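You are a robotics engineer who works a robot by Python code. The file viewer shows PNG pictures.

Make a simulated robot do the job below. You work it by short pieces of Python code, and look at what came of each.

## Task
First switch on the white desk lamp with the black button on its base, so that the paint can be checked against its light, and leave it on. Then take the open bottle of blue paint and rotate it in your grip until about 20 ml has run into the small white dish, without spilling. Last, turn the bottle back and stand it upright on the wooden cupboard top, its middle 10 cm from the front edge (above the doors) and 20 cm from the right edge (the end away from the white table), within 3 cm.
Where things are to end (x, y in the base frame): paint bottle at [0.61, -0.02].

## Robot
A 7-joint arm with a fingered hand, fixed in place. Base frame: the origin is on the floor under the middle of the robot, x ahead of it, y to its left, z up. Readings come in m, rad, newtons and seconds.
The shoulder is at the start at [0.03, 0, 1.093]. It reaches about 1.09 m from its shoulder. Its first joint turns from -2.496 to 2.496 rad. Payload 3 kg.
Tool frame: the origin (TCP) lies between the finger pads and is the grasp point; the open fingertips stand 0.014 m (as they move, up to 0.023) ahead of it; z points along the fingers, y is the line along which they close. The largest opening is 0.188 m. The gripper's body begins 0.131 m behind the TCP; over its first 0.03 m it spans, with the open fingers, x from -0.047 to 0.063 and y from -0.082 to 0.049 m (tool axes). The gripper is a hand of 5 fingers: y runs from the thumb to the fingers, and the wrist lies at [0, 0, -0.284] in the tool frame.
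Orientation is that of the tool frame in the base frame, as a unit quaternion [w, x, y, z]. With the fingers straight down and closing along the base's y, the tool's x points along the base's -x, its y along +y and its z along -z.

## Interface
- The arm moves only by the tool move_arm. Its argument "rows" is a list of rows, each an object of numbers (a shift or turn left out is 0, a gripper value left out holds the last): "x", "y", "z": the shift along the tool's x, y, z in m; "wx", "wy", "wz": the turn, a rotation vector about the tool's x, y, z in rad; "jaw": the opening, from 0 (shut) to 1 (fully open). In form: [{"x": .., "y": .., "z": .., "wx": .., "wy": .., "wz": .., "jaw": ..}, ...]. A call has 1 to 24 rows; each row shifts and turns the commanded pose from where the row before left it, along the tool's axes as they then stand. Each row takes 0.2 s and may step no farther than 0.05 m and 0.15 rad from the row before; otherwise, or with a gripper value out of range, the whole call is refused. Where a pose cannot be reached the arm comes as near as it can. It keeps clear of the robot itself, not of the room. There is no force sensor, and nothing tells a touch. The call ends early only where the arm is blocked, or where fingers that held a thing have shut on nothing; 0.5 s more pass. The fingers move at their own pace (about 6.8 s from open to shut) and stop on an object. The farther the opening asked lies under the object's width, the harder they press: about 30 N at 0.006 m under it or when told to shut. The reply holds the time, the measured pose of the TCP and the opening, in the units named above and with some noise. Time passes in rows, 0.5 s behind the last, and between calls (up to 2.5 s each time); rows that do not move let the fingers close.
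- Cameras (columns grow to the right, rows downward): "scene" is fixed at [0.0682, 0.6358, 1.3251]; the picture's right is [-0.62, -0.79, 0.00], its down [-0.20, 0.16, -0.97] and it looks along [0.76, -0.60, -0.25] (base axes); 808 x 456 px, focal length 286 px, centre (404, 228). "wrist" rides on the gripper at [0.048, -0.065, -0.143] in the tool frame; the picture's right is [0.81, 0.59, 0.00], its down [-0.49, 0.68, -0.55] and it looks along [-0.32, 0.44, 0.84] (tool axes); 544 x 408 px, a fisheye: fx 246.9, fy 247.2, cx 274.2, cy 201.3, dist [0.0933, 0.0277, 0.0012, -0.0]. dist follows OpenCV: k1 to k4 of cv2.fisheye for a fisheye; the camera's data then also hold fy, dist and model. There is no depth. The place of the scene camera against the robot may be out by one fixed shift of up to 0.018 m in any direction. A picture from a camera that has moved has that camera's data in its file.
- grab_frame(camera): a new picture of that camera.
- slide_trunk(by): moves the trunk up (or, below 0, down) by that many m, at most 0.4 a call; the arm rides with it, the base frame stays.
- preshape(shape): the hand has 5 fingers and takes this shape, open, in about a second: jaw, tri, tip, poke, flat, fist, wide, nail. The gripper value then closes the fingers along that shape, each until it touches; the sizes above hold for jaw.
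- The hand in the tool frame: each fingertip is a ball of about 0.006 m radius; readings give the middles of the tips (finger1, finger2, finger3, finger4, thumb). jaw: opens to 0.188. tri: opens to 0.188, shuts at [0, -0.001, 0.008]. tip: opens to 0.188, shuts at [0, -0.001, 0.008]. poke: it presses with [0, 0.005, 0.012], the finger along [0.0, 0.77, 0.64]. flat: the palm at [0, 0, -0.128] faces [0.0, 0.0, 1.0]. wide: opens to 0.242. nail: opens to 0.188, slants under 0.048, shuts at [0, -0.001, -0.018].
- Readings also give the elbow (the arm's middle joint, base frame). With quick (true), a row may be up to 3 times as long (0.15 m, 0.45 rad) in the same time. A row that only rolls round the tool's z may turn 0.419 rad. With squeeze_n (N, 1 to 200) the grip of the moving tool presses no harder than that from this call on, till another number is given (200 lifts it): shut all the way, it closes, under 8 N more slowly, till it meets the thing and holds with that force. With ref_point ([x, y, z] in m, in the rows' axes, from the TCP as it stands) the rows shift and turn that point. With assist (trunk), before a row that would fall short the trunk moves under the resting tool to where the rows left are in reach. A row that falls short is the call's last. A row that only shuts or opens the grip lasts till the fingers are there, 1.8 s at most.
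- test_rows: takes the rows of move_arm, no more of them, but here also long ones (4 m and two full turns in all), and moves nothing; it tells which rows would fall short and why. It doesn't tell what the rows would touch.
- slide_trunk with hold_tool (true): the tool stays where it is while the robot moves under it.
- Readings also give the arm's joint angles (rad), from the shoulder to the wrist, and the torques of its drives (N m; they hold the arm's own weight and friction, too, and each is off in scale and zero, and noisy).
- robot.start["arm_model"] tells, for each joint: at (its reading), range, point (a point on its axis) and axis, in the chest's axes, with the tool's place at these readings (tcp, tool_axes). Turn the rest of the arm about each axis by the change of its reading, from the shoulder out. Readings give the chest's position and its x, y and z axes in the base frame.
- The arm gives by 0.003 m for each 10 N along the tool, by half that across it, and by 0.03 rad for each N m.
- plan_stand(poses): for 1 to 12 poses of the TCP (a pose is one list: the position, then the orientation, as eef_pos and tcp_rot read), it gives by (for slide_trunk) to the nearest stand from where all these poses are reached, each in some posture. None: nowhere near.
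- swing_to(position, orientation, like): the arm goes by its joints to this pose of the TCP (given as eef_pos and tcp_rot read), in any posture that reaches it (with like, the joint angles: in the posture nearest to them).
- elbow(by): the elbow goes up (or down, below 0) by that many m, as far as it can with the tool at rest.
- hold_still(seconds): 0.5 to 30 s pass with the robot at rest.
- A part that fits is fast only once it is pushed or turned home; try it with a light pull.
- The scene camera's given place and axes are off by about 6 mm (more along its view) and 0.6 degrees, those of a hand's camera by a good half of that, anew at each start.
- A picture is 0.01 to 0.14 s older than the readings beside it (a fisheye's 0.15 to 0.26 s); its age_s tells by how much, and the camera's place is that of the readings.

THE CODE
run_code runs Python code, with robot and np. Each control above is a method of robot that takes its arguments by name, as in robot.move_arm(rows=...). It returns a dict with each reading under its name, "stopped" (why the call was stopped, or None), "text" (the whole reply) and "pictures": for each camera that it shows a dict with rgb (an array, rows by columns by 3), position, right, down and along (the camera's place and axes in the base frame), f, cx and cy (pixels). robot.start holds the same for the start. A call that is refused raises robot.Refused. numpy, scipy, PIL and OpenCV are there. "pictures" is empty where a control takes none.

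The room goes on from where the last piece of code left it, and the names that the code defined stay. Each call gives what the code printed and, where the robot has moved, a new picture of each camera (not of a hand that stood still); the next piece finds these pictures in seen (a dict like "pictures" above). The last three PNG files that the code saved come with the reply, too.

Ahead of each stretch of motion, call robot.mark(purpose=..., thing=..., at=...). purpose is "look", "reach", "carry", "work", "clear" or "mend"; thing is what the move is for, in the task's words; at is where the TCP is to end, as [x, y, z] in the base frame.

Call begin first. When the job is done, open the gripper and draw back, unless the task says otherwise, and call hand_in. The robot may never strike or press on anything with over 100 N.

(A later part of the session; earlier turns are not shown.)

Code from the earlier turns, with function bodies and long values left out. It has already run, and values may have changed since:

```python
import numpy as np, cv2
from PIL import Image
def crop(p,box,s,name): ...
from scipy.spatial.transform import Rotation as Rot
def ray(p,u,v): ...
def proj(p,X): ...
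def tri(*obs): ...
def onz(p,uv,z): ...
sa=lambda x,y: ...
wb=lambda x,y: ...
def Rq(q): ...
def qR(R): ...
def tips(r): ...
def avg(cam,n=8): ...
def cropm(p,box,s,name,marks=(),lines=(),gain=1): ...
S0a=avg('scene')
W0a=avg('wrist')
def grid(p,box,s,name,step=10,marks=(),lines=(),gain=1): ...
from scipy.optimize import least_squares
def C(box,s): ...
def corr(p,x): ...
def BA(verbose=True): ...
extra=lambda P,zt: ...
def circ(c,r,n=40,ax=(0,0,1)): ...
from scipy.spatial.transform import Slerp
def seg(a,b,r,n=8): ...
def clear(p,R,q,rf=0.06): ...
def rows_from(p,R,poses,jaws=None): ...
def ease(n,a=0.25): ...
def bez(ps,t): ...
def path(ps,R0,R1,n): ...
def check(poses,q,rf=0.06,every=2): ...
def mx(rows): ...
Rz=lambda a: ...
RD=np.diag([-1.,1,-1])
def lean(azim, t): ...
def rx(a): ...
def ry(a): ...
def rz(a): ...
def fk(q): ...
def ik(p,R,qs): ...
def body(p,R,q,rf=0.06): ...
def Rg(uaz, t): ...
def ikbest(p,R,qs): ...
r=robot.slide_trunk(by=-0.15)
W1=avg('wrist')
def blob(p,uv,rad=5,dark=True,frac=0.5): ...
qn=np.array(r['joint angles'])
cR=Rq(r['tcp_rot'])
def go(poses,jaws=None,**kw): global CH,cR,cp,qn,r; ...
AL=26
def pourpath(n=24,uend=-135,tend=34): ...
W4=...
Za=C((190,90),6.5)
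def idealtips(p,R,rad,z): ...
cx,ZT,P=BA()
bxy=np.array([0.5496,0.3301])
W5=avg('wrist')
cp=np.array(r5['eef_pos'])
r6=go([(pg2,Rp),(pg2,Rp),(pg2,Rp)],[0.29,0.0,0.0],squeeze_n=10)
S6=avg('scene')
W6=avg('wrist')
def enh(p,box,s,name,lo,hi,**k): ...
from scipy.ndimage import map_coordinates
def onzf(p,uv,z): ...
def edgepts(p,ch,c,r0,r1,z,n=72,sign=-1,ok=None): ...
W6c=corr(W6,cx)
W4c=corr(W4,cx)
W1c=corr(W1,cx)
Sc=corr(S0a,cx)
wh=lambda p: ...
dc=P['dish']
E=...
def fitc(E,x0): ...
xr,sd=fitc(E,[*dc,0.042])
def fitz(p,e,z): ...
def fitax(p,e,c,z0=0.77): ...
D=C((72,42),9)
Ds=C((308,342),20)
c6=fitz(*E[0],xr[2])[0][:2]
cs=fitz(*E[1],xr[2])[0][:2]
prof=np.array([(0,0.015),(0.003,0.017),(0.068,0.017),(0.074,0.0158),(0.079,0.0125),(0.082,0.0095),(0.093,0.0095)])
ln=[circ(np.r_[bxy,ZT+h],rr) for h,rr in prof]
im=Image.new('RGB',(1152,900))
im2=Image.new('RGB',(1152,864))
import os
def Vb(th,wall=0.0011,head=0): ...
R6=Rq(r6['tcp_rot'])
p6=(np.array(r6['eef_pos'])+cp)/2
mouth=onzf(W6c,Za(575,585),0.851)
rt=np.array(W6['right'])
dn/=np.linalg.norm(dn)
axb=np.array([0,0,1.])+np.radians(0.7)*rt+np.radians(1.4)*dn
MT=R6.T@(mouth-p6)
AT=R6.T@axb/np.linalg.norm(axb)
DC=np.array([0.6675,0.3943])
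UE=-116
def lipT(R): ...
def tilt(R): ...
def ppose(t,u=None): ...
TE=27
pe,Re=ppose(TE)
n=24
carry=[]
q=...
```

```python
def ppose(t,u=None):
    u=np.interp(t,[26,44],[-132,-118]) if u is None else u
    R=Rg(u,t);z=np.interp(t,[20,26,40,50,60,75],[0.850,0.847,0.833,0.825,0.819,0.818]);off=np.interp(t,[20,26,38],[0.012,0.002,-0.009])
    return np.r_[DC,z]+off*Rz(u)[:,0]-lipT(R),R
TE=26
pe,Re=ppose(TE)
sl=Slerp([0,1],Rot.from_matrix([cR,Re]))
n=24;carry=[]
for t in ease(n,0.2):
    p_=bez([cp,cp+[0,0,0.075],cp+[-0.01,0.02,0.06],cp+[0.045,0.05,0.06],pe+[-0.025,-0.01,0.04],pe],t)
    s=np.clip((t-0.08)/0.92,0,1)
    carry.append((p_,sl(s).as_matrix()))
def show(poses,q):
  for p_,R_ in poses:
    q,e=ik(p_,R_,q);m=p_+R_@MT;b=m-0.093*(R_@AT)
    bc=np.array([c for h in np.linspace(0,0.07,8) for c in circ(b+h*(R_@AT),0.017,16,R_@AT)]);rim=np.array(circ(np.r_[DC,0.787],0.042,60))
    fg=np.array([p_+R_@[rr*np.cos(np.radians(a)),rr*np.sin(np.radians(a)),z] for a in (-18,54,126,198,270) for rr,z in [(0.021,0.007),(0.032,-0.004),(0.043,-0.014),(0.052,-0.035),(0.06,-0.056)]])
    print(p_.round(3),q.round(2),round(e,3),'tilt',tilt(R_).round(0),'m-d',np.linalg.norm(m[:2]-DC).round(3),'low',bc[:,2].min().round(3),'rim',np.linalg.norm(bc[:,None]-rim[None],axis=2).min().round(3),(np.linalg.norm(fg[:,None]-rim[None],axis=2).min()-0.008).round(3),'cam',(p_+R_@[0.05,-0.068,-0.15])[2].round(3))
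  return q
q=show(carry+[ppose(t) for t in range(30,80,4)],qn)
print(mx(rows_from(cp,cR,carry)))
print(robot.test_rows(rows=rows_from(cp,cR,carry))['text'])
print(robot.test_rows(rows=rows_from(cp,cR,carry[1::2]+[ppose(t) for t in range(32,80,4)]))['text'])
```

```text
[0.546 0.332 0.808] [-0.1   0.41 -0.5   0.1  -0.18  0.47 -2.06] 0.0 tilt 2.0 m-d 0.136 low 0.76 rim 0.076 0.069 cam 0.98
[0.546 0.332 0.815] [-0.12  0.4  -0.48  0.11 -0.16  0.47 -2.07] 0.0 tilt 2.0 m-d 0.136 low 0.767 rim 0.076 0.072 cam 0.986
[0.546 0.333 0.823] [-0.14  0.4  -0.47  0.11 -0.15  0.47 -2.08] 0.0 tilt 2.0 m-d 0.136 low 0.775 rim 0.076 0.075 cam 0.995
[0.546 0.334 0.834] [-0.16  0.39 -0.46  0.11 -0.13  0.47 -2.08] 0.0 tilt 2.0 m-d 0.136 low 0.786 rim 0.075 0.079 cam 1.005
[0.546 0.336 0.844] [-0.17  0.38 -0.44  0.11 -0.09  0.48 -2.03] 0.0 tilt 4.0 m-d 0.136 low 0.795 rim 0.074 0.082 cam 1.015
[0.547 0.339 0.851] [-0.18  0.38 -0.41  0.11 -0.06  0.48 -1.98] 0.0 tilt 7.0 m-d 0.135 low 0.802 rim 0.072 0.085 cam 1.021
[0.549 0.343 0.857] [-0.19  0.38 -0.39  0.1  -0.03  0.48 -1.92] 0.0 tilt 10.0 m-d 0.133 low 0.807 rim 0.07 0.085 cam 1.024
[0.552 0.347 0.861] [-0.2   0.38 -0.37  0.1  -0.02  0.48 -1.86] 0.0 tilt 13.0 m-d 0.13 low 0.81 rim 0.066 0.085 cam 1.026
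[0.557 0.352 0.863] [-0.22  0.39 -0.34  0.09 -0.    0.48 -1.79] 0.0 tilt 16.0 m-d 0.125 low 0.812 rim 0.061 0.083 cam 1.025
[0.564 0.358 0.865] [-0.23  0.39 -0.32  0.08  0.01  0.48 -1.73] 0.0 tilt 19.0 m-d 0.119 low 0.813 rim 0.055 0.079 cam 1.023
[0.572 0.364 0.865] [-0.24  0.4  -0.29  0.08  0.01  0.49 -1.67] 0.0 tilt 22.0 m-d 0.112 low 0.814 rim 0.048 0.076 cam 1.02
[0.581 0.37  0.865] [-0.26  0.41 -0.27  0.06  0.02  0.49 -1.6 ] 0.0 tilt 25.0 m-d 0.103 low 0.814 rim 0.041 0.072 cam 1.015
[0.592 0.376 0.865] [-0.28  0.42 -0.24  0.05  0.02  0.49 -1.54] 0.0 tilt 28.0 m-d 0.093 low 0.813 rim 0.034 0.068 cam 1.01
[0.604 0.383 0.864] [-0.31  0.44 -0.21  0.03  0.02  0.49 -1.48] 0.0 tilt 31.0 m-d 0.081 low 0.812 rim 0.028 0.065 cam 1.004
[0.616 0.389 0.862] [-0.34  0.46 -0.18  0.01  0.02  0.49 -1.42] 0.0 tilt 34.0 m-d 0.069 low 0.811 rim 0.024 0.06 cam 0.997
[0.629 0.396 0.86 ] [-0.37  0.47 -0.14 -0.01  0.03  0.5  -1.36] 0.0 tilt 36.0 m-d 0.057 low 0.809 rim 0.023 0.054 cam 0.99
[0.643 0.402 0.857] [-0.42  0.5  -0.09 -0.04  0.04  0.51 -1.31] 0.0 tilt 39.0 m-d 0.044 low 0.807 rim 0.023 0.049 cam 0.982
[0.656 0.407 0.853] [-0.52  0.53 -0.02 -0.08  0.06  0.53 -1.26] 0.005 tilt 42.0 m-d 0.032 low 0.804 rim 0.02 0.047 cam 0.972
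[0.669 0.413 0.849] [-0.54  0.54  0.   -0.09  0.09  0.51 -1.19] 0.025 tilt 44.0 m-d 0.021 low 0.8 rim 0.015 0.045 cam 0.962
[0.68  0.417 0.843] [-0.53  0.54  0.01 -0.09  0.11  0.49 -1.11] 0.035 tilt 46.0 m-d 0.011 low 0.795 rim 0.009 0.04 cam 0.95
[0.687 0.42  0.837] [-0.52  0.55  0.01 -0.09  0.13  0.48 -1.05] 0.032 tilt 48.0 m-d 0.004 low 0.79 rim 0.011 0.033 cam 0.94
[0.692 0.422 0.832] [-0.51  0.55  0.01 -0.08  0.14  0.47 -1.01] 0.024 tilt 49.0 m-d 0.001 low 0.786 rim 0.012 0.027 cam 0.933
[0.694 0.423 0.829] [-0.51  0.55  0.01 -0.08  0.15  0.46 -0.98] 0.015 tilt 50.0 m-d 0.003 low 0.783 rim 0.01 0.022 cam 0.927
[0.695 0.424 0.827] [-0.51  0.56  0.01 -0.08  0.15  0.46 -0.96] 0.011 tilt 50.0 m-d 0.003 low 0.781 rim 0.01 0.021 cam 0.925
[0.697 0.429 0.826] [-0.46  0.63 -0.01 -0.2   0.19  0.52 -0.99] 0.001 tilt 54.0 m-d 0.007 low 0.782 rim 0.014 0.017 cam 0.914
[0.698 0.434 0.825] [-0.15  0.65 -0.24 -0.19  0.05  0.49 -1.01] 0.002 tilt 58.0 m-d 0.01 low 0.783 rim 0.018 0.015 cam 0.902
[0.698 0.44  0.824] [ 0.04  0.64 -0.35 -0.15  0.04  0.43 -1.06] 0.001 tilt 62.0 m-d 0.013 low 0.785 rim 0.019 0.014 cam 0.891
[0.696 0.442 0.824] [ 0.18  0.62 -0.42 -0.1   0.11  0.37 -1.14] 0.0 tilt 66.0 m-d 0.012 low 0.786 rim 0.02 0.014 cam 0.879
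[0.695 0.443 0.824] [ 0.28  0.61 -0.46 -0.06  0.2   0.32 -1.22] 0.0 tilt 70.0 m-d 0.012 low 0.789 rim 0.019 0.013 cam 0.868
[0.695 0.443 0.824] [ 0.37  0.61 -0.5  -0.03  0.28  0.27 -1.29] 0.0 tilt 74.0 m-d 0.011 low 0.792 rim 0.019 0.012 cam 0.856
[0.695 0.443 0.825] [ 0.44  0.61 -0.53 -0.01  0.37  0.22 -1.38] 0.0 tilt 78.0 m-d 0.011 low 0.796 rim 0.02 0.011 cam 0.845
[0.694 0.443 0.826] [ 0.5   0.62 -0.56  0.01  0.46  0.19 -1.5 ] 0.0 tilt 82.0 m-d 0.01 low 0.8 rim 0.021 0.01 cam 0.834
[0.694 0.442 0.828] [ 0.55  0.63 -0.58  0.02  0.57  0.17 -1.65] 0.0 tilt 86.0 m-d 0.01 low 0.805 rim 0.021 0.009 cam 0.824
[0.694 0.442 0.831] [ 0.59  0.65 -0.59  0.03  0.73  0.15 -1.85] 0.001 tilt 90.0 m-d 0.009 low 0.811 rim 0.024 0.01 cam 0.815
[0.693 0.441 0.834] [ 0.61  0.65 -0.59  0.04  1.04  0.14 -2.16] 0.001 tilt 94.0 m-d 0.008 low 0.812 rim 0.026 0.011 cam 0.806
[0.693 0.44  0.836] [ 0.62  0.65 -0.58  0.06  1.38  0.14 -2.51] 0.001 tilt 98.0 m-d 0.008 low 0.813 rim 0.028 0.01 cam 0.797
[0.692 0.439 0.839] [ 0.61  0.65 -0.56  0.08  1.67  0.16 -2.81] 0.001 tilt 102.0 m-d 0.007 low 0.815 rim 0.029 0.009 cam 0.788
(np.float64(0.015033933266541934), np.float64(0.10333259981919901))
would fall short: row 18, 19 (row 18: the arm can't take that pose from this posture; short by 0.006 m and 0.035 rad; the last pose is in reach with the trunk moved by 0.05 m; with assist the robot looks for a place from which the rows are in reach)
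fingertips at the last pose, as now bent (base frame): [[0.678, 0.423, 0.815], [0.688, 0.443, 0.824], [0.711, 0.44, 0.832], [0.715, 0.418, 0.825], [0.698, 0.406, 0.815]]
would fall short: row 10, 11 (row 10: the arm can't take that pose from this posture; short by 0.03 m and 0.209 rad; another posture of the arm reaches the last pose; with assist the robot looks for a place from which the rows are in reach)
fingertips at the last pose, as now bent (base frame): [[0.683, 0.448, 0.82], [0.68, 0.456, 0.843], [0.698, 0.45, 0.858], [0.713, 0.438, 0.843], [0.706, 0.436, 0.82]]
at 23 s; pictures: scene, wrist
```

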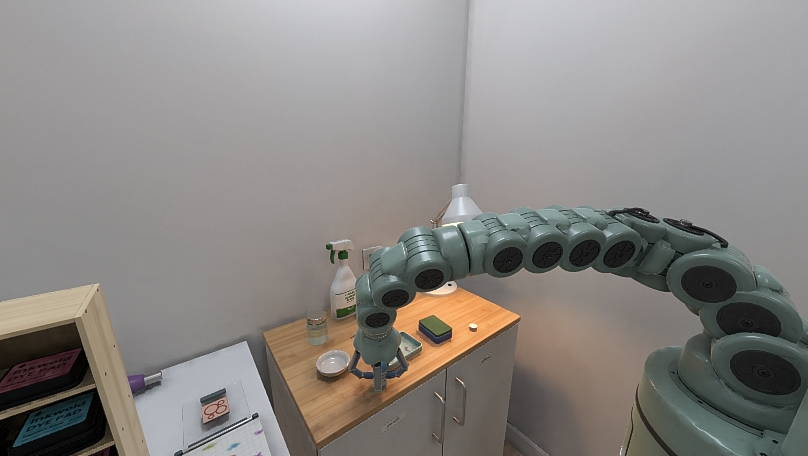

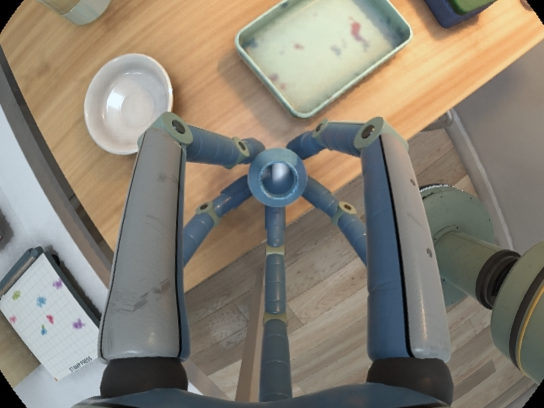

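```python
def ppose(t):
    az=np.interp(t,[29,48],[-146,-117]);u=np.interp(t,[29,42],[-100,-117])
    R=lean(az,t)@Rz(u+126)@RD;th=tilt(R)
    z=np.interp(th,[44,50,64,74,84,99],[0.856,0.849,0.834,0.826,0.820,0.819]);off=np.interp(th,[46,52,62],[0.008,0.0,-0.009])
    h=R@AT;h[2]=0;h/=np.linalg.norm(h)
    return np.r_[DC,z]+off*h-lipT(R),R
TE=29
pe,Re=ppose(TE)
sl=Slerp([0,1],Rot.from_matrix([cR,Re]))
n=24;carry=[]
for t in ease(n,0.2):
    p_=bez([cp,cp+[0,0,0.075],cp+[-0.01,0.03,0.06],cp+[0.04,0.07,0.06],pe+[-0.025,0.0,0.04],pe],t)
    s=np.clip((t-0.08)/0.92,0,1)
    carry.append((p_,sl(s).as_matrix()))
q=show(carry+[ppose(t) for t in range(32,80,4)],qn)
print(mx(rows_from(cp,cR,carry)))
print(robot.test_rows(rows=rows_from(cp,cR,carry))['text'])
print(robot.test_rows(rows=rows_from(cp,cR,carry[1::2]+[ppose(t) for t in range(32,80,4)]))['text'])
```

```text
[0.546 0.332 0.808] [-0.1   0.41 -0.5   0.1  -0.18  0.47 -2.06] 0.0 tilt 2.0 m-d 0.136 low 0.76 rim 0.076 0.069 cam 0.98
[0.546 0.332 0.815] [-0.12  0.4  -0.48  0.11 -0.16  0.47 -2.07] 0.0 tilt 2.0 m-d 0.136 low 0.767 rim 0.076 0.072 cam 0.986
[0.546 0.333 0.823] [-0.14  0.4  -0.47  0.11 -0.15  0.47 -2.08] 0.0 tilt 2.0 m-d 0.136 low 0.775 rim 0.076 0.075 cam 0.995
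[0.546 0.335 0.834] [-0.16  0.39 -0.46  0.11 -0.12  0.47 -2.09] 0.0 tilt 2.0 m-d 0.136 low 0.786 rim 0.074 0.079 cam 1.005
[0.546 0.338 0.844] [-0.16  0.37 -0.45  0.12 -0.07  0.46 -2.06] 0.0 tilt 4.0 m-d 0.136 low 0.795 rim 0.072 0.082 cam 1.015
[0.547 0.342 0.851] [-0.17  0.36 -0.44  0.12 -0.04  0.46 -2.02] 0.0 tilt 6.0 m-d 0.134 low 0.802 rim 0.071 0.085 cam 1.021
[0.548 0.347 0.857] [-0.17  0.36 -0.42  0.13 -0.01  0.45 -1.98] 0.0 tilt 9.0 m-d 0.132 low 0.807 rim 0.068 0.086 cam 1.025
[0.552 0.353 0.861] [-0.18  0.36 -0.41  0.13  0.01  0.44 -1.94] 0.0 tilt 12.0 m-d 0.128 low 0.81 rim 0.065 0.085 cam 1.027
[0.556 0.36  0.863] [-0.18  0.36 -0.4   0.13  0.03  0.44 -1.9 ] 0.0 tilt 15.0 m-d 0.123 low 0.812 rim 0.06 0.084 cam 1.027
[0.562 0.367 0.865] [-0.19  0.36 -0.38  0.12  0.03  0.43 -1.85] 0.0 tilt 17.0 m-d 0.116 low 0.813 rim 0.054 0.081 cam 1.026
[0.569 0.374 0.865] [-0.2   0.37 -0.37  0.12  0.03  0.43 -1.81] 0.0 tilt 20.0 m-d 0.109 low 0.814 rim 0.048 0.078 cam 1.023
[0.578 0.381 0.865] [-0.2   0.38 -0.35  0.11  0.03  0.43 -1.76] 0.0 tilt 23.0 m-d 0.1 low 0.814 rim 0.041 0.075 cam 1.02
[0.588 0.388 0.865] [-0.21  0.39 -0.33  0.1   0.02  0.42 -1.72] 0.0 tilt 26.0 m-d 0.089 low 0.814 rim 0.035 0.072 cam 1.015
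[0.599 0.395 0.864] [-0.22  0.4  -0.32  0.09  0.02  0.42 -1.67] 0.0 tilt 29.0 m-d 0.078 low 0.813 rim 0.03 0.067 cam 1.01
[0.611 0.402 0.863] [-0.23  0.41 -0.3   0.08  0.01  0.41 -1.63] 0.0 tilt 31.0 m-d 0.067 low 0.812 rim 0.026 0.06 cam 1.004
[0.624 0.408 0.861] [-0.24  0.42 -0.28  0.07 -0.    0.41 -1.59] 0.0 tilt 34.0 m-d 0.055 low 0.81 rim 0.024 0.055 cam 0.997
[0.637 0.414 0.858] [-0.26  0.44 -0.26  0.06 -0.01  0.41 -1.55] 0.0 tilt 37.0 m-d 0.043 low 0.808 rim 0.021 0.051 cam 0.989
[0.649 0.418 0.855] [-0.27  0.45 -0.24  0.05 -0.01  0.4  -1.51] 0.0 tilt 39.0 m-d 0.031 low 0.805 rim 0.018 0.047 cam 0.98
[0.661 0.422 0.85 ] [-0.28  0.46 -0.23  0.04 -0.01  0.39 -1.47] 0.0 tilt 42.0 m-d 0.021 low 0.801 rim 0.015 0.043 cam 0.97
[0.672 0.425 0.844] [-0.28  0.47 -0.21  0.04 -0.01  0.37 -1.42] 0.0 tilt 45.0 m-d 0.011 low 0.796 rim 0.012 0.038 cam 0.958
[0.68  0.426 0.839] [-0.28  0.47 -0.21  0.04  0.    0.36 -1.39] 0.0 tilt 47.0 m-d 0.006 low 0.791 rim 0.013 0.032 cam 0.948
[0.684 0.427 0.834] [-0.27  0.47 -0.21  0.05  0.01  0.34 -1.36] 0.0 tilt 48.0 m-d 0.002 low 0.787 rim 0.011 0.028 cam 0.94
[0.687 0.427 0.831] [-0.27  0.47 -0.21  0.05  0.01  0.33 -1.34] 0.0 tilt 49.0 m-d 0.002 low 0.784 rim 0.011 0.025 cam 0.934
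[0.688 0.427 0.829] [-0.27  0.47 -0.21  0.06  0.02  0.33 -1.34] 0.0 tilt 49.0 m-d 0.002 low 0.783 rim 0.01 0.023 cam 0.932
[0.692 0.432 0.828] [-0.23  0.46 -0.22  0.09  0.1   0.28 -1.31] 0.0 tilt 53.0 m-d 0.006 low 0.783 rim 0.015 0.018 cam 0.919
[0.695 0.437 0.826] [-0.15  0.45 -0.25  0.11  0.25  0.23 -1.32] 0.0 tilt 59.0 m-d 0.011 low 0.784 rim 0.019 0.013 cam 0.903
[0.697 0.44  0.825] [-0.04  0.46 -0.3   0.11  0.42  0.21 -1.35] 0.0 tilt 64.0 m-d 0.013 low 0.786 rim 0.02 0.012 cam 0.887
[0.696 0.442 0.825] [ 0.11  0.48 -0.37  0.09  0.56  0.21 -1.41] 0.0 tilt 68.0 m-d 0.012 low 0.788 rim 0.02 0.013 cam 0.874
[0.694 0.444 0.825] [ 0.21  0.52 -0.4   0.06  0.64  0.23 -1.5 ] 0.0 tilt 72.0 m-d 0.012 low 0.791 rim 0.02 0.013 cam 0.863
[0.694 0.444 0.825] [ 0.32  0.54 -0.46  0.05  0.68  0.2  -1.56] 0.0 tilt 76.0 m-d 0.011 low 0.794 rim 0.02 0.012 cam 0.851
[0.694 0.443 0.826] [ 0.41  0.56 -0.51  0.05  0.72  0.18 -1.64] 0.0 tilt 80.0 m-d 0.01 low 0.798 rim 0.021 0.011 cam 0.84
[0.694 0.443 0.827] [ 0.48  0.59 -0.54  0.04  0.76  0.17 -1.74] 0.0 tilt 84.0 m-d 0.01 low 0.803 rim 0.021 0.01 cam 0.829
[0.693 0.443 0.83 ] [ 0.54  0.61 -0.57  0.04  0.82  0.16 -1.86] 0.0 tilt 88.0 m-d 0.009 low 0.809 rim 0.024 0.011 cam 0.82
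[0.693 0.442 0.833] [ 0.59  0.64 -0.58  0.03  0.9   0.15 -2.02] 0.0 tilt 92.0 m-d 0.009 low 0.812 rim 0.026 0.012 cam 0.811
[0.692 0.441 0.836] [ 0.61  0.65 -0.58  0.05  1.19  0.14 -2.32] 0.001 tilt 96.0 m-d 0.008 low 0.814 rim 0.028 0.012 cam 0.802
[0.692 0.44  0.839] [ 0.6   0.65 -0.56  0.07  1.49  0.15 -2.63] 0.001 tilt 100.0 m-d 0.007 low 0.815 rim 0.029 0.011 cam 0.793
(np.float64(0.014179420556193992), np.float64(0.07411965013162429))
every row is in reach
fingertips at the last pose, as now bent (base frame): [[0.678, 0.415, 0.814], [0.675, 0.439, 0.819], [0.693, 0.448, 0.831], [0.708, 0.43, 0.832], [0.701, 0.409, 0.823]]
every row is in reach
fingertips at the last pose, as now bent (base frame): [[0.682, 0.448, 0.821], [0.68, 0.456, 0.844], [0.698, 0.45, 0.859], [0.713, 0.439, 0.844], [0.705, 0.436, 0.821]]
at 23 s; pictures: scene, wrist
```

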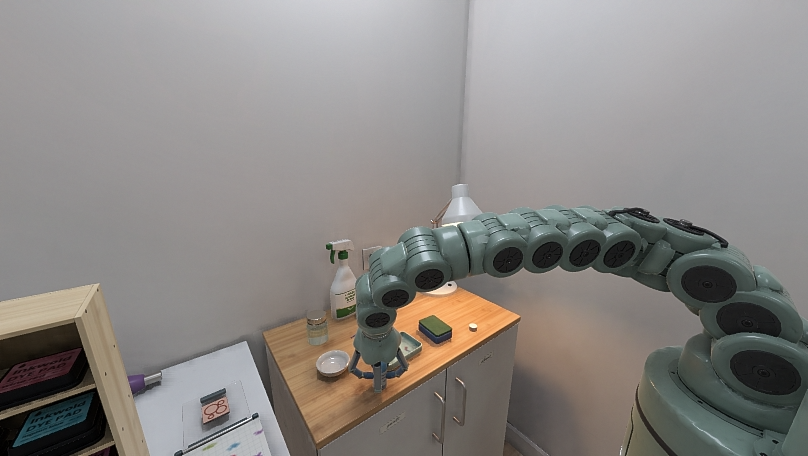

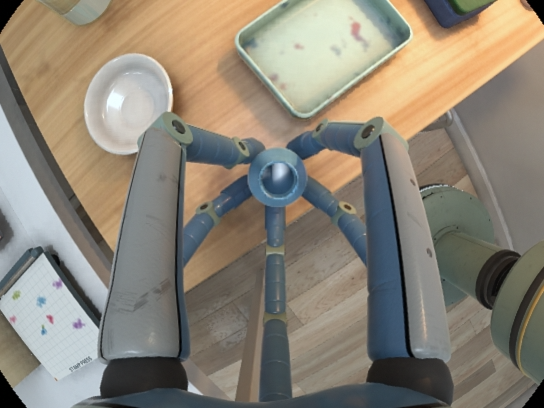

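```python
robot.mark(purpose='carry',thing='open bottle of blue paint',at=pe.tolist())
r7=go(carry)
S7=avg('scene');W7=avg('wrist')
def dishlines(): return [circ(np.r_[DC,0.7855],0.0417),circ(np.r_[DC,0.7667],0.017)]
def now(r): return np.array(r['eef_pos']),Rq(r['tcp_rot'])
p_,R_=now(r)
cropm(corr(S7,cx),(280,290,400,400),8,'a.png',[p_+R_@MT],lines=[circ(p_+R_@(MT-0.093*AT),0.017,30,R_@AT)],gain=1.2)
cropm(corr(W7,cx),(170,20,400,240),5,'b.png',[p_+R_@MT],lines=dishlines())
```

```text
time: 28.1
eef_pos: [0.6882, 0.4256, 0.8314]
tcp_rot: [0.233, -0.219, 0.943, 0.092]
grip_width: 0.031
shape: jaw
fingertips: [[0.0209, -0.0069, 0.0071], [0.0116, 0.0157, 0.0074], [-0.0121, 0.0164, 0.007], [-0.0177, -0.0057, 0.0068], [-0.0005, -0.0209, 0.0073]]
joint angles: [-0.138, 0.504, -0.293, 0.0, -0.035, 0.372, -1.288]
joint torques: [0.68, -17.14, 1.08, -4.52, 0.02, -0.63, 0.0]
elbow: [0.4079, 0.206, 1.1313]
joints allow a turn about the tool's z of: [4.538, -1.571]
trunk travel left (down, up): [-0.051, 0.439]
chest position: [0.0001, -0.0001, 1.0285]
chest axes: [[1.0, 0.0001, -0.0002], [-0.0001, 1.0, 0.0003], [0.0002, -0.0003, 1.0]]
stopped None err [ 0.0005 -0.0012  0.0022] [0.0035 0.002  0.0036]
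at 28 s; pictures: scene, wrist, a.png, b.png
```

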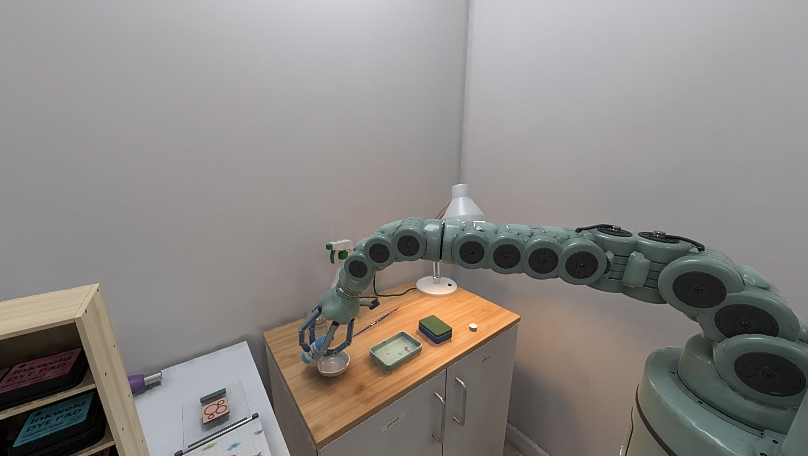

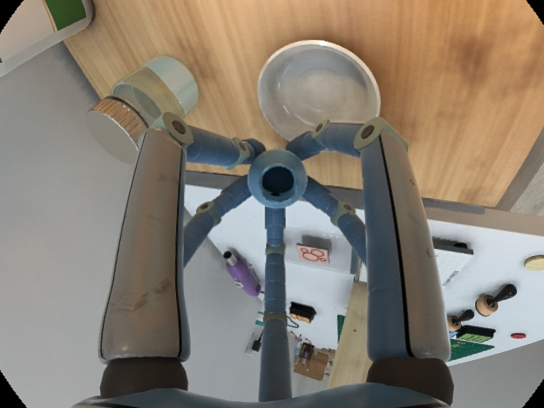

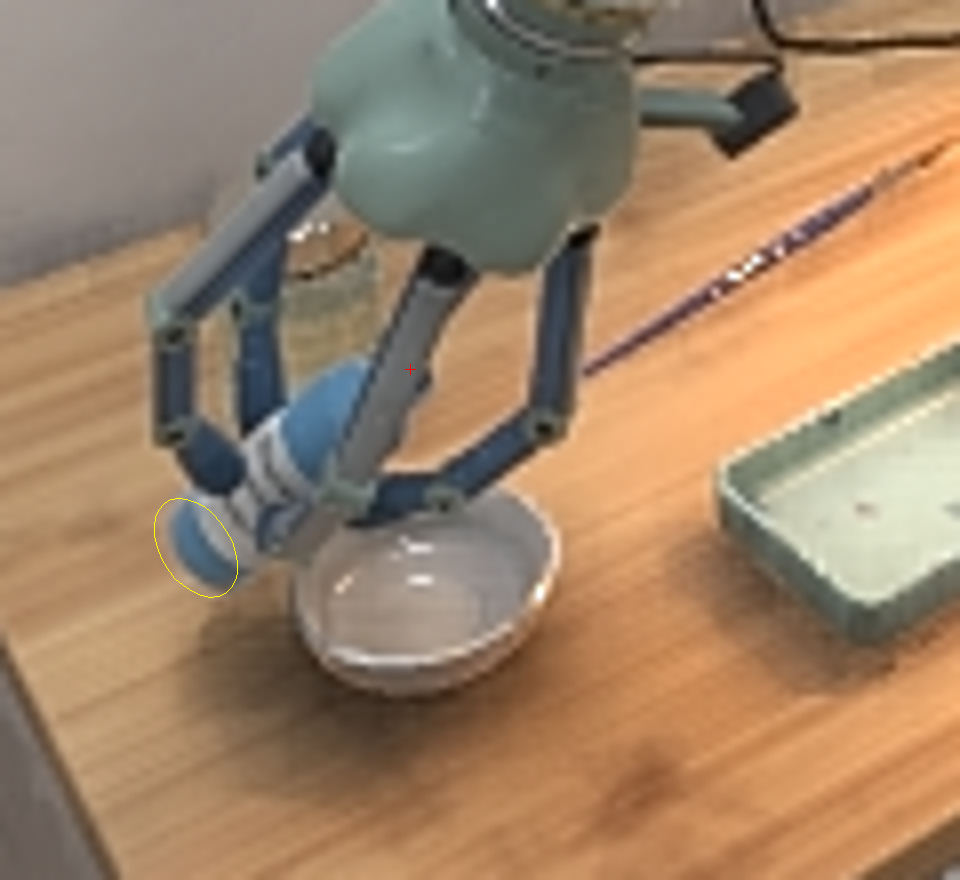

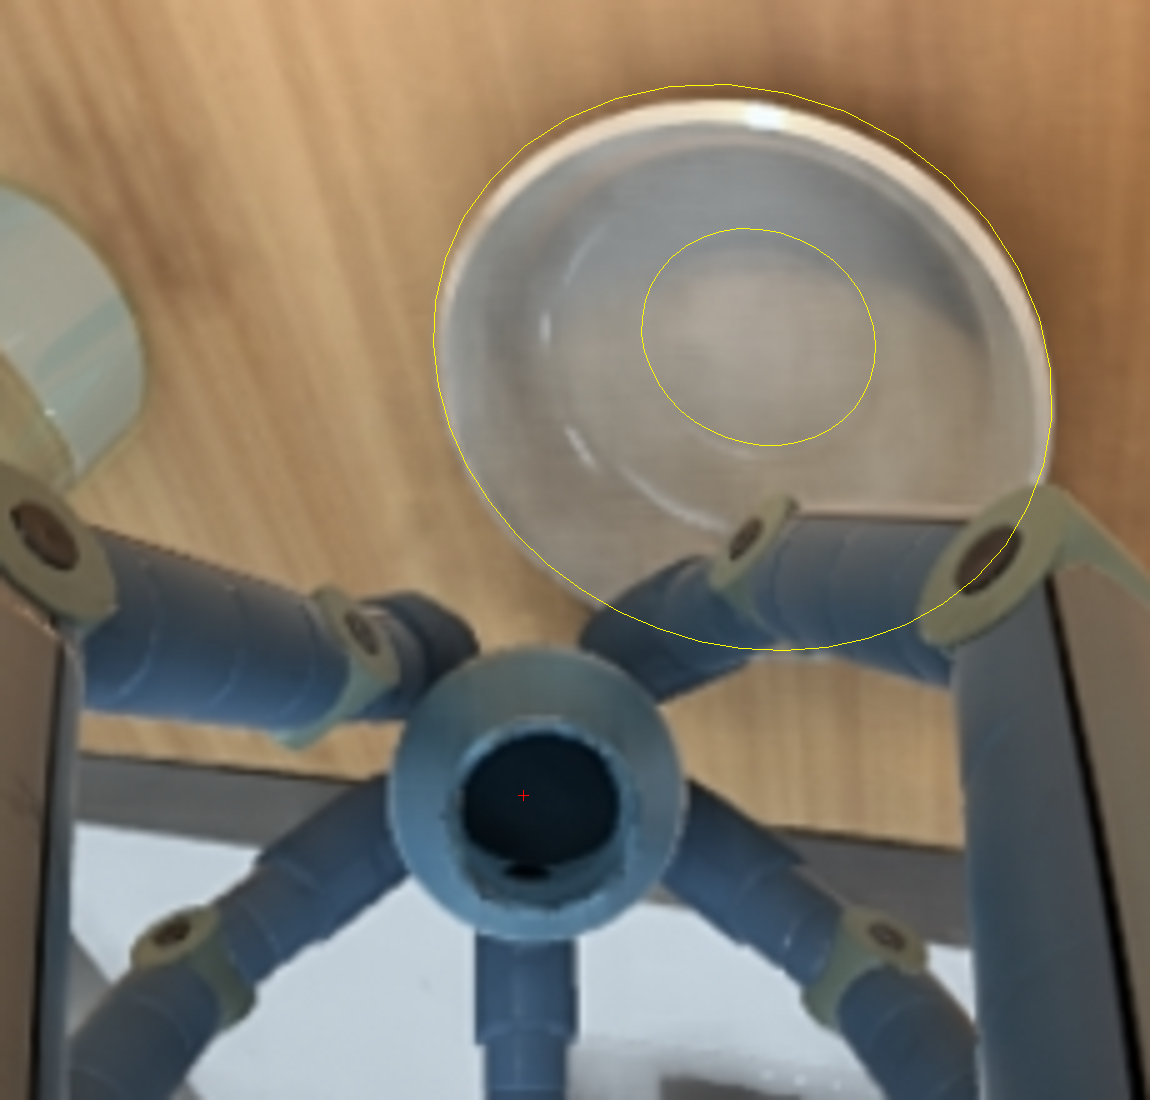

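```python
def montage(ps,box,s,name,gamma=1.0,cols=None):
    ims=[Image.fromarray((np.clip(p['rgb']/255.,0,1)**gamma*255).astype(np.uint8)).crop(box) for p in ps]
    w,h=int(ims[0].width*s),int(ims[0].height*s);cols=cols or len(ims);M=Image.new('RGB',(w*cols,h*((len(ims)+cols-1)//cols)))
    for i,im in enumerate(ims): M.paste(im.resize((w,h),Image.BICUBIC),(w*(i%cols),h*(i//cols)))
    M.save(name)
W7b=avg('wrist')
montage([W5,W6,W7,W7b],(240,140,316,216),7,'a.png',0.6,2)
```

```text
at 31 s; pictures: a.png
```

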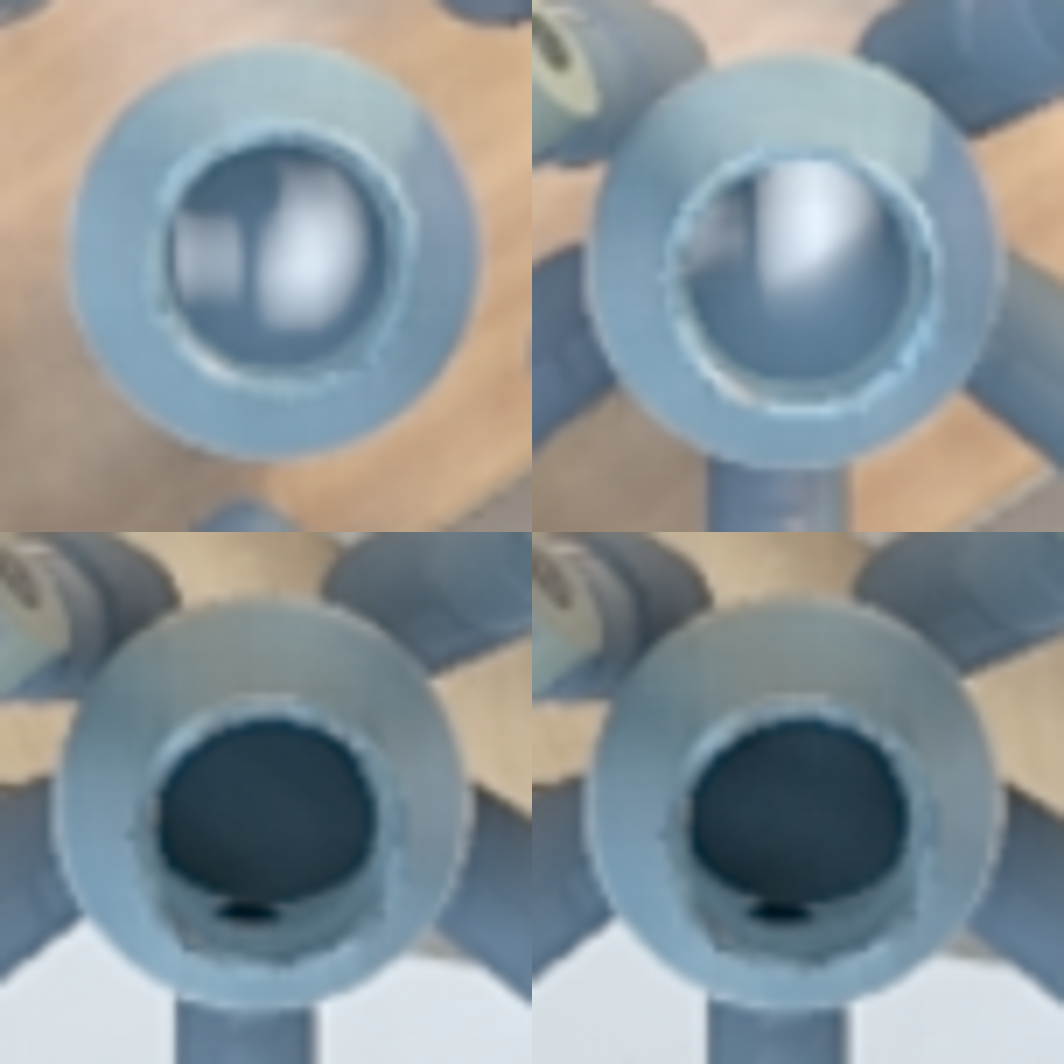

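```python
dnT=R6.T@np.array(W6['down'])
AT=AT+np.radians(1.6)*dnT;AT/=np.linalg.norm(AT);MT=MT+0.0014*dnT
def ppose(t):
    az=np.interp(t,[29,46],[-146,-114]);u=np.interp(t,[29,40],[-100,-114])
    R=lean(az,t)@Rz(u+126)@RD;th=tilt(R)
    z=np.interp(th,[44,48,63,73,83,99],[0.856,0.851,0.835,0.827,0.821,0.820]);off=np.interp(th,[45,51,61],[0.008,0.0,-0.008])
    h=R@AT;h[2]=0;h/=np.linalg.norm(h)
    return np.r_[DC,z]+off*h-lipT(R),R
print(ppose(29)[0]-cp)
print(robot.test_rows(rows=rows_from(cp,cR,[ppose(t) for t in range(31,78,2)]))['text'])
tn=29;LOG=[]
def pour(t1,n):
    global tn
    ps=[ppose(tn+(t1-tn)*s) for s in (ease(n) if n>3 else np.arange(1,n+1)/n)];go(ps);tn=t1;return snap()
def snap():
    w=avg('wrist',6);s=avg('scene',6);p_,R_=now(r);LOG.append(dict(t=r['time'],tilt=tilt(R_),w=w,s=s,r=r));print('tilt',tilt(R_))
    cropm(corr(s,cx),(290,310,390,400),9,'a.png',gain=1.3)
    cropm(corr(w,cx),(170,20,400,240),5,'b.png',gain=1.2)
robot.mark(purpose='work',thing='blue paint into the small white dish',at=ppose(56)[0].tolist())
pour(40,10)
```

```text
[ 9.87304189e-06 -1.20737057e-03  1.03245147e-04]
every row is in reach
fingertips at the last pose, as now bent (base frame): [[0.68, 0.448, 0.822], [0.676, 0.455, 0.845], [0.695, 0.45, 0.859], [0.71, 0.44, 0.845], [0.703, 0.438, 0.823]]
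time: 33.1
eef_pos: [0.6963, 0.4417, 0.8257]
tcp_rot: [0.225, -0.098, 0.934, 0.261]
grip_width: 0.031
shape: jaw
fingertips: [[0.0209, -0.0069, 0.0071], [0.0116, 0.0157, 0.0074], [-0.0121, 0.0164, 0.007], [-0.0177, -0.0057, 0.0068], [-0.0005, -0.0209, 0.0073]]
joint angles: [0.148, 0.534, -0.405, 0.005, 0.234, 0.29, -1.216]
joint torques: [1.18, -13.71, 1.8, -3.18, 0.53, -0.93, 0.12]
elbow: [0.4239, 0.1425, 1.1006]
joints allow a turn about the tool's z of: [4.712, -1.745]
trunk travel left (down, up): [-0.051, 0.439]
chest position: [-0.0001, 0.0001, 1.0284]
chest axes: [[1.0, 0.0, 0.0], [0.0, 1.0, 0.0], [0.0, 0.0, 1.0]]
stopped None err [0.001  0.0013 0.0008] [0.0078 0.002  0.0019]
tilt 62.92920657726007
at 33 s; pictures: scene, wrist, a.png, b.png
```

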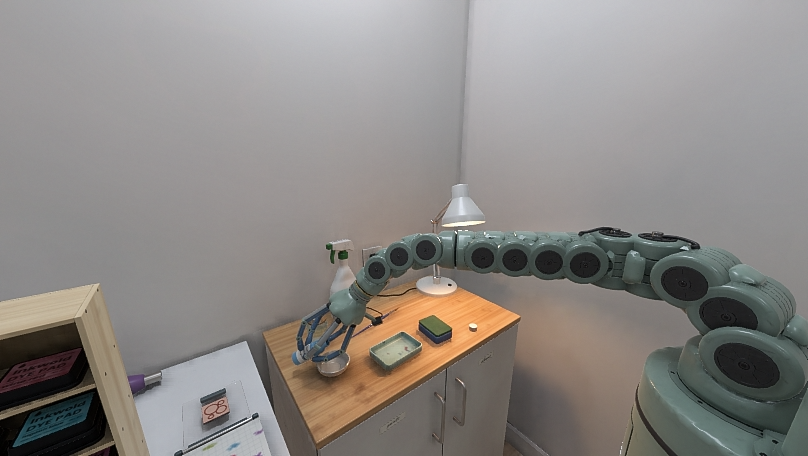

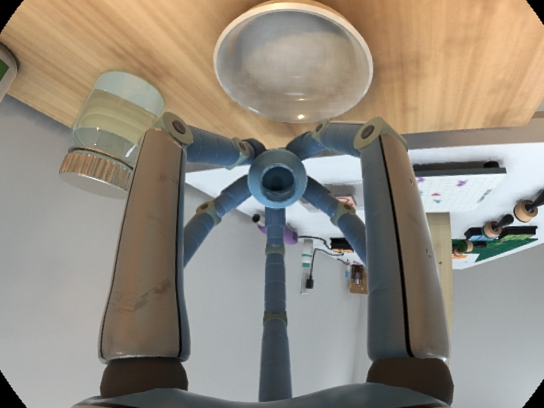

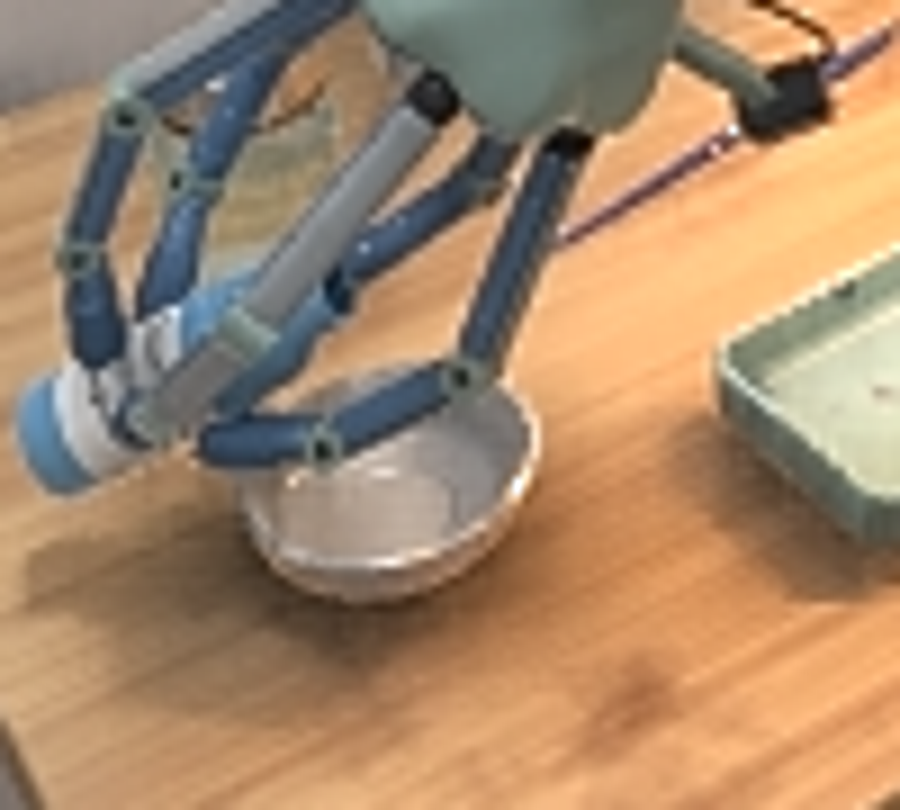

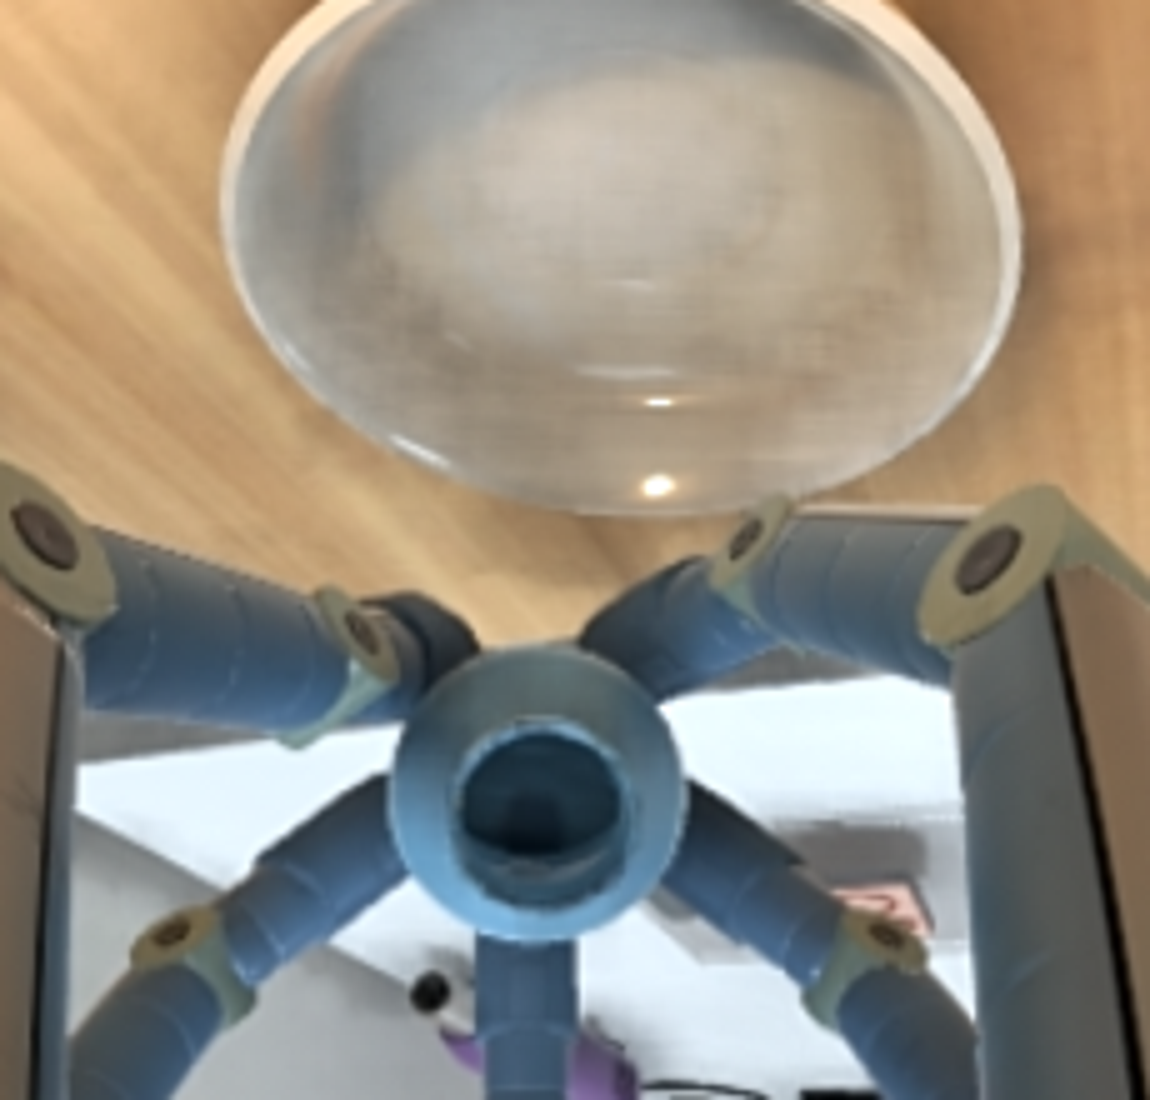

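```python
def snap():
    w=avg('wrist',6);s=avg('scene',6);p_,R_=now(r);LOG.append(dict(t=r['time'],tilt=tilt(R_),w=w,s=s,r=r));print('tilt',tilt(R_))
    cropm(corr(s,cx),(290,310,390,400),9,'a.png',gain=1.3)
    cropm(corr(w,cx),(170,0,400,220),5,'b.png',gain=1.2)
pour(48,9)
```

```text
time: 38.0
eef_pos: [0.6901, 0.4431, 0.8261]
tcp_rot: [0.202, -0.096, 0.908, 0.353]
grip_width: 0.031
shape: jaw
fingertips: [[0.0209, -0.0069, 0.0071], [0.0116, 0.0157, 0.0074], [-0.0121, 0.0164, 0.007], [-0.0177, -0.0057, 0.0068], [-0.0005, -0.0209, 0.0073]]
joint angles: [0.25, 0.564, -0.412, -0.002, 0.492, 0.278, -1.452]
joint torques: [1.42, -13.55, 0.1, -5.19, 1.04, -0.76, 0.11]
elbow: [0.4337, 0.105, 1.0721]
joints allow a turn about the tool's z of: [5.061, -1.571]
trunk travel left (down, up): [-0.051, 0.439]
chest position: [-0.0001, 0.0002, 1.0287]
chest axes: [[1.0, 0.0, 0.0], [0.0, 1.0, 0.0], [0.0, 0.0, 1.0]]
stopped None err [-0.0007 -0.0009  0.0012] [0.0013 0.0021 0.0023]
tilt 70.85405691828198
at 38 s; pictures: scene, wrist, a.png, b.png
```

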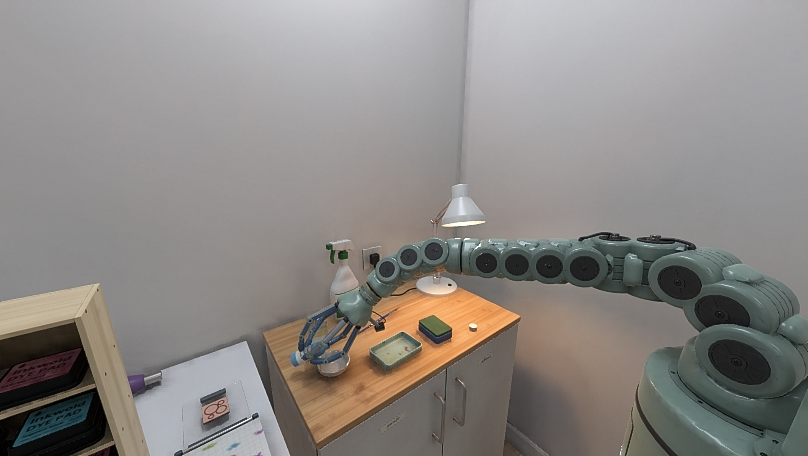

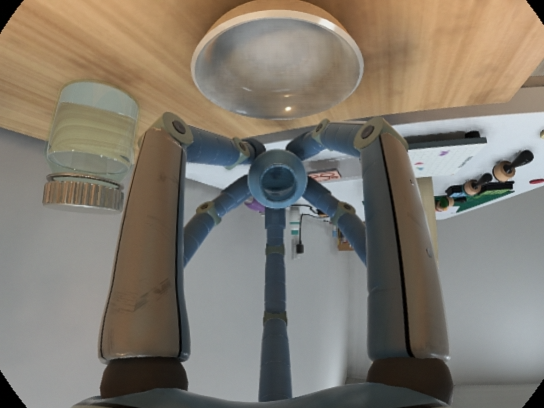

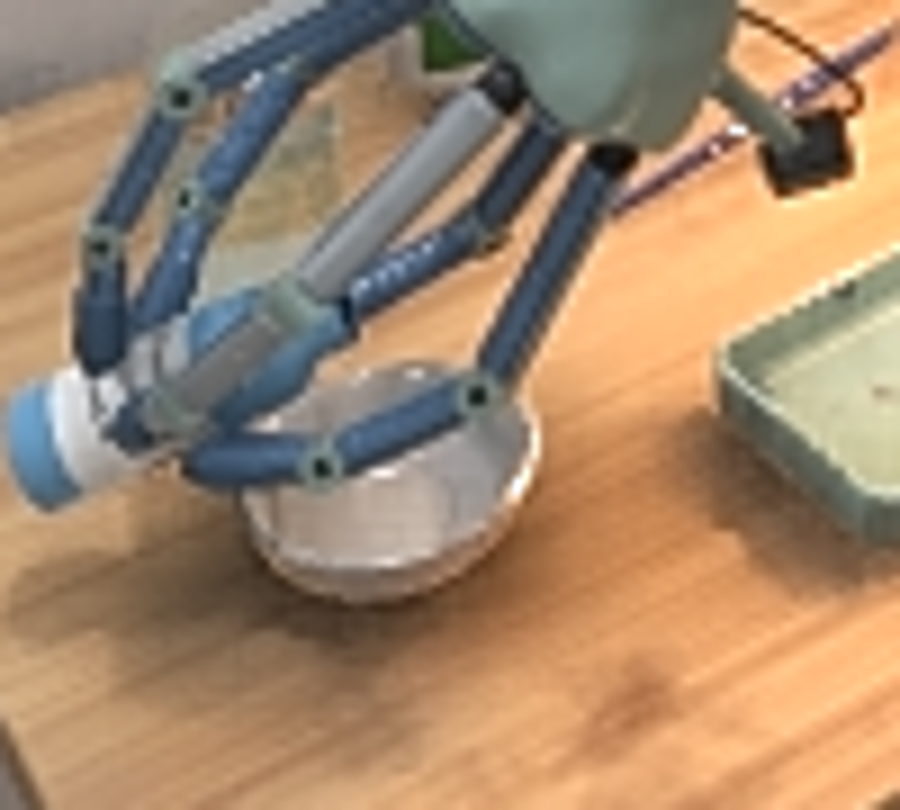

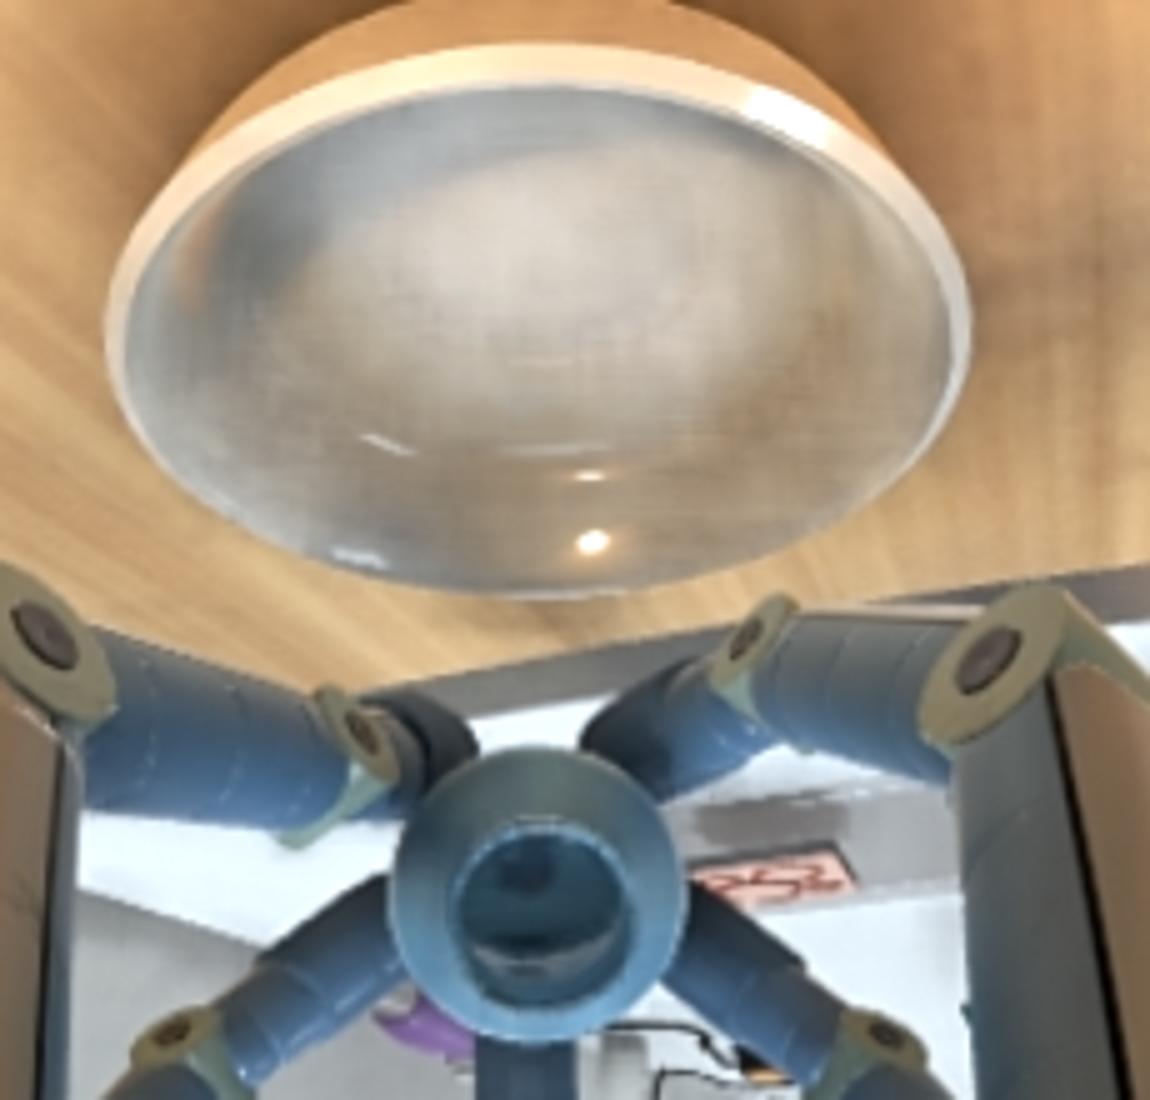

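```python
pour(53,6)
montage([l['w'] for l in LOG],(250,150,306,210),7,'c.png',0.6)
```

```text
time: 42.2
eef_pos: [0.6926, 0.4444, 0.8261]
tcp_rot: [0.222, -0.094, 0.89, 0.387]
grip_width: 0.031
shape: jaw
fingertips: [[0.0209, -0.0069, 0.0071], [0.0116, 0.0157, 0.0074], [-0.0121, 0.0164, 0.007], [-0.0177, -0.0057, 0.0068], [-0.0005, -0.0209, 0.0073]]
joint angles: [0.344, 0.576, -0.459, 0.01, 0.579, 0.243, -1.56]
joint torques: [1.84, -12.99, -0.01, -4.81, 0.98, -0.66, 0.13]
elbow: [0.4285, 0.0933, 1.0611]
joints allow a turn about the tool's z of: [5.236, -1.571]
trunk travel left (down, up): [-0.051, 0.439]
chest position: [0.0, 0.0002, 1.029]
chest axes: [[1.0, 0.0, -0.0002], [0.0, 1.0, 0.0], [0.0002, 0.0, 1.0]]
stopped None err [0.0017 0.0003 0.0006] [0.0007 0.0017 0.0019]
tilt 75.82905261435582
at 42 s; pictures: scene, wrist, a.png, b.png, c.png
```

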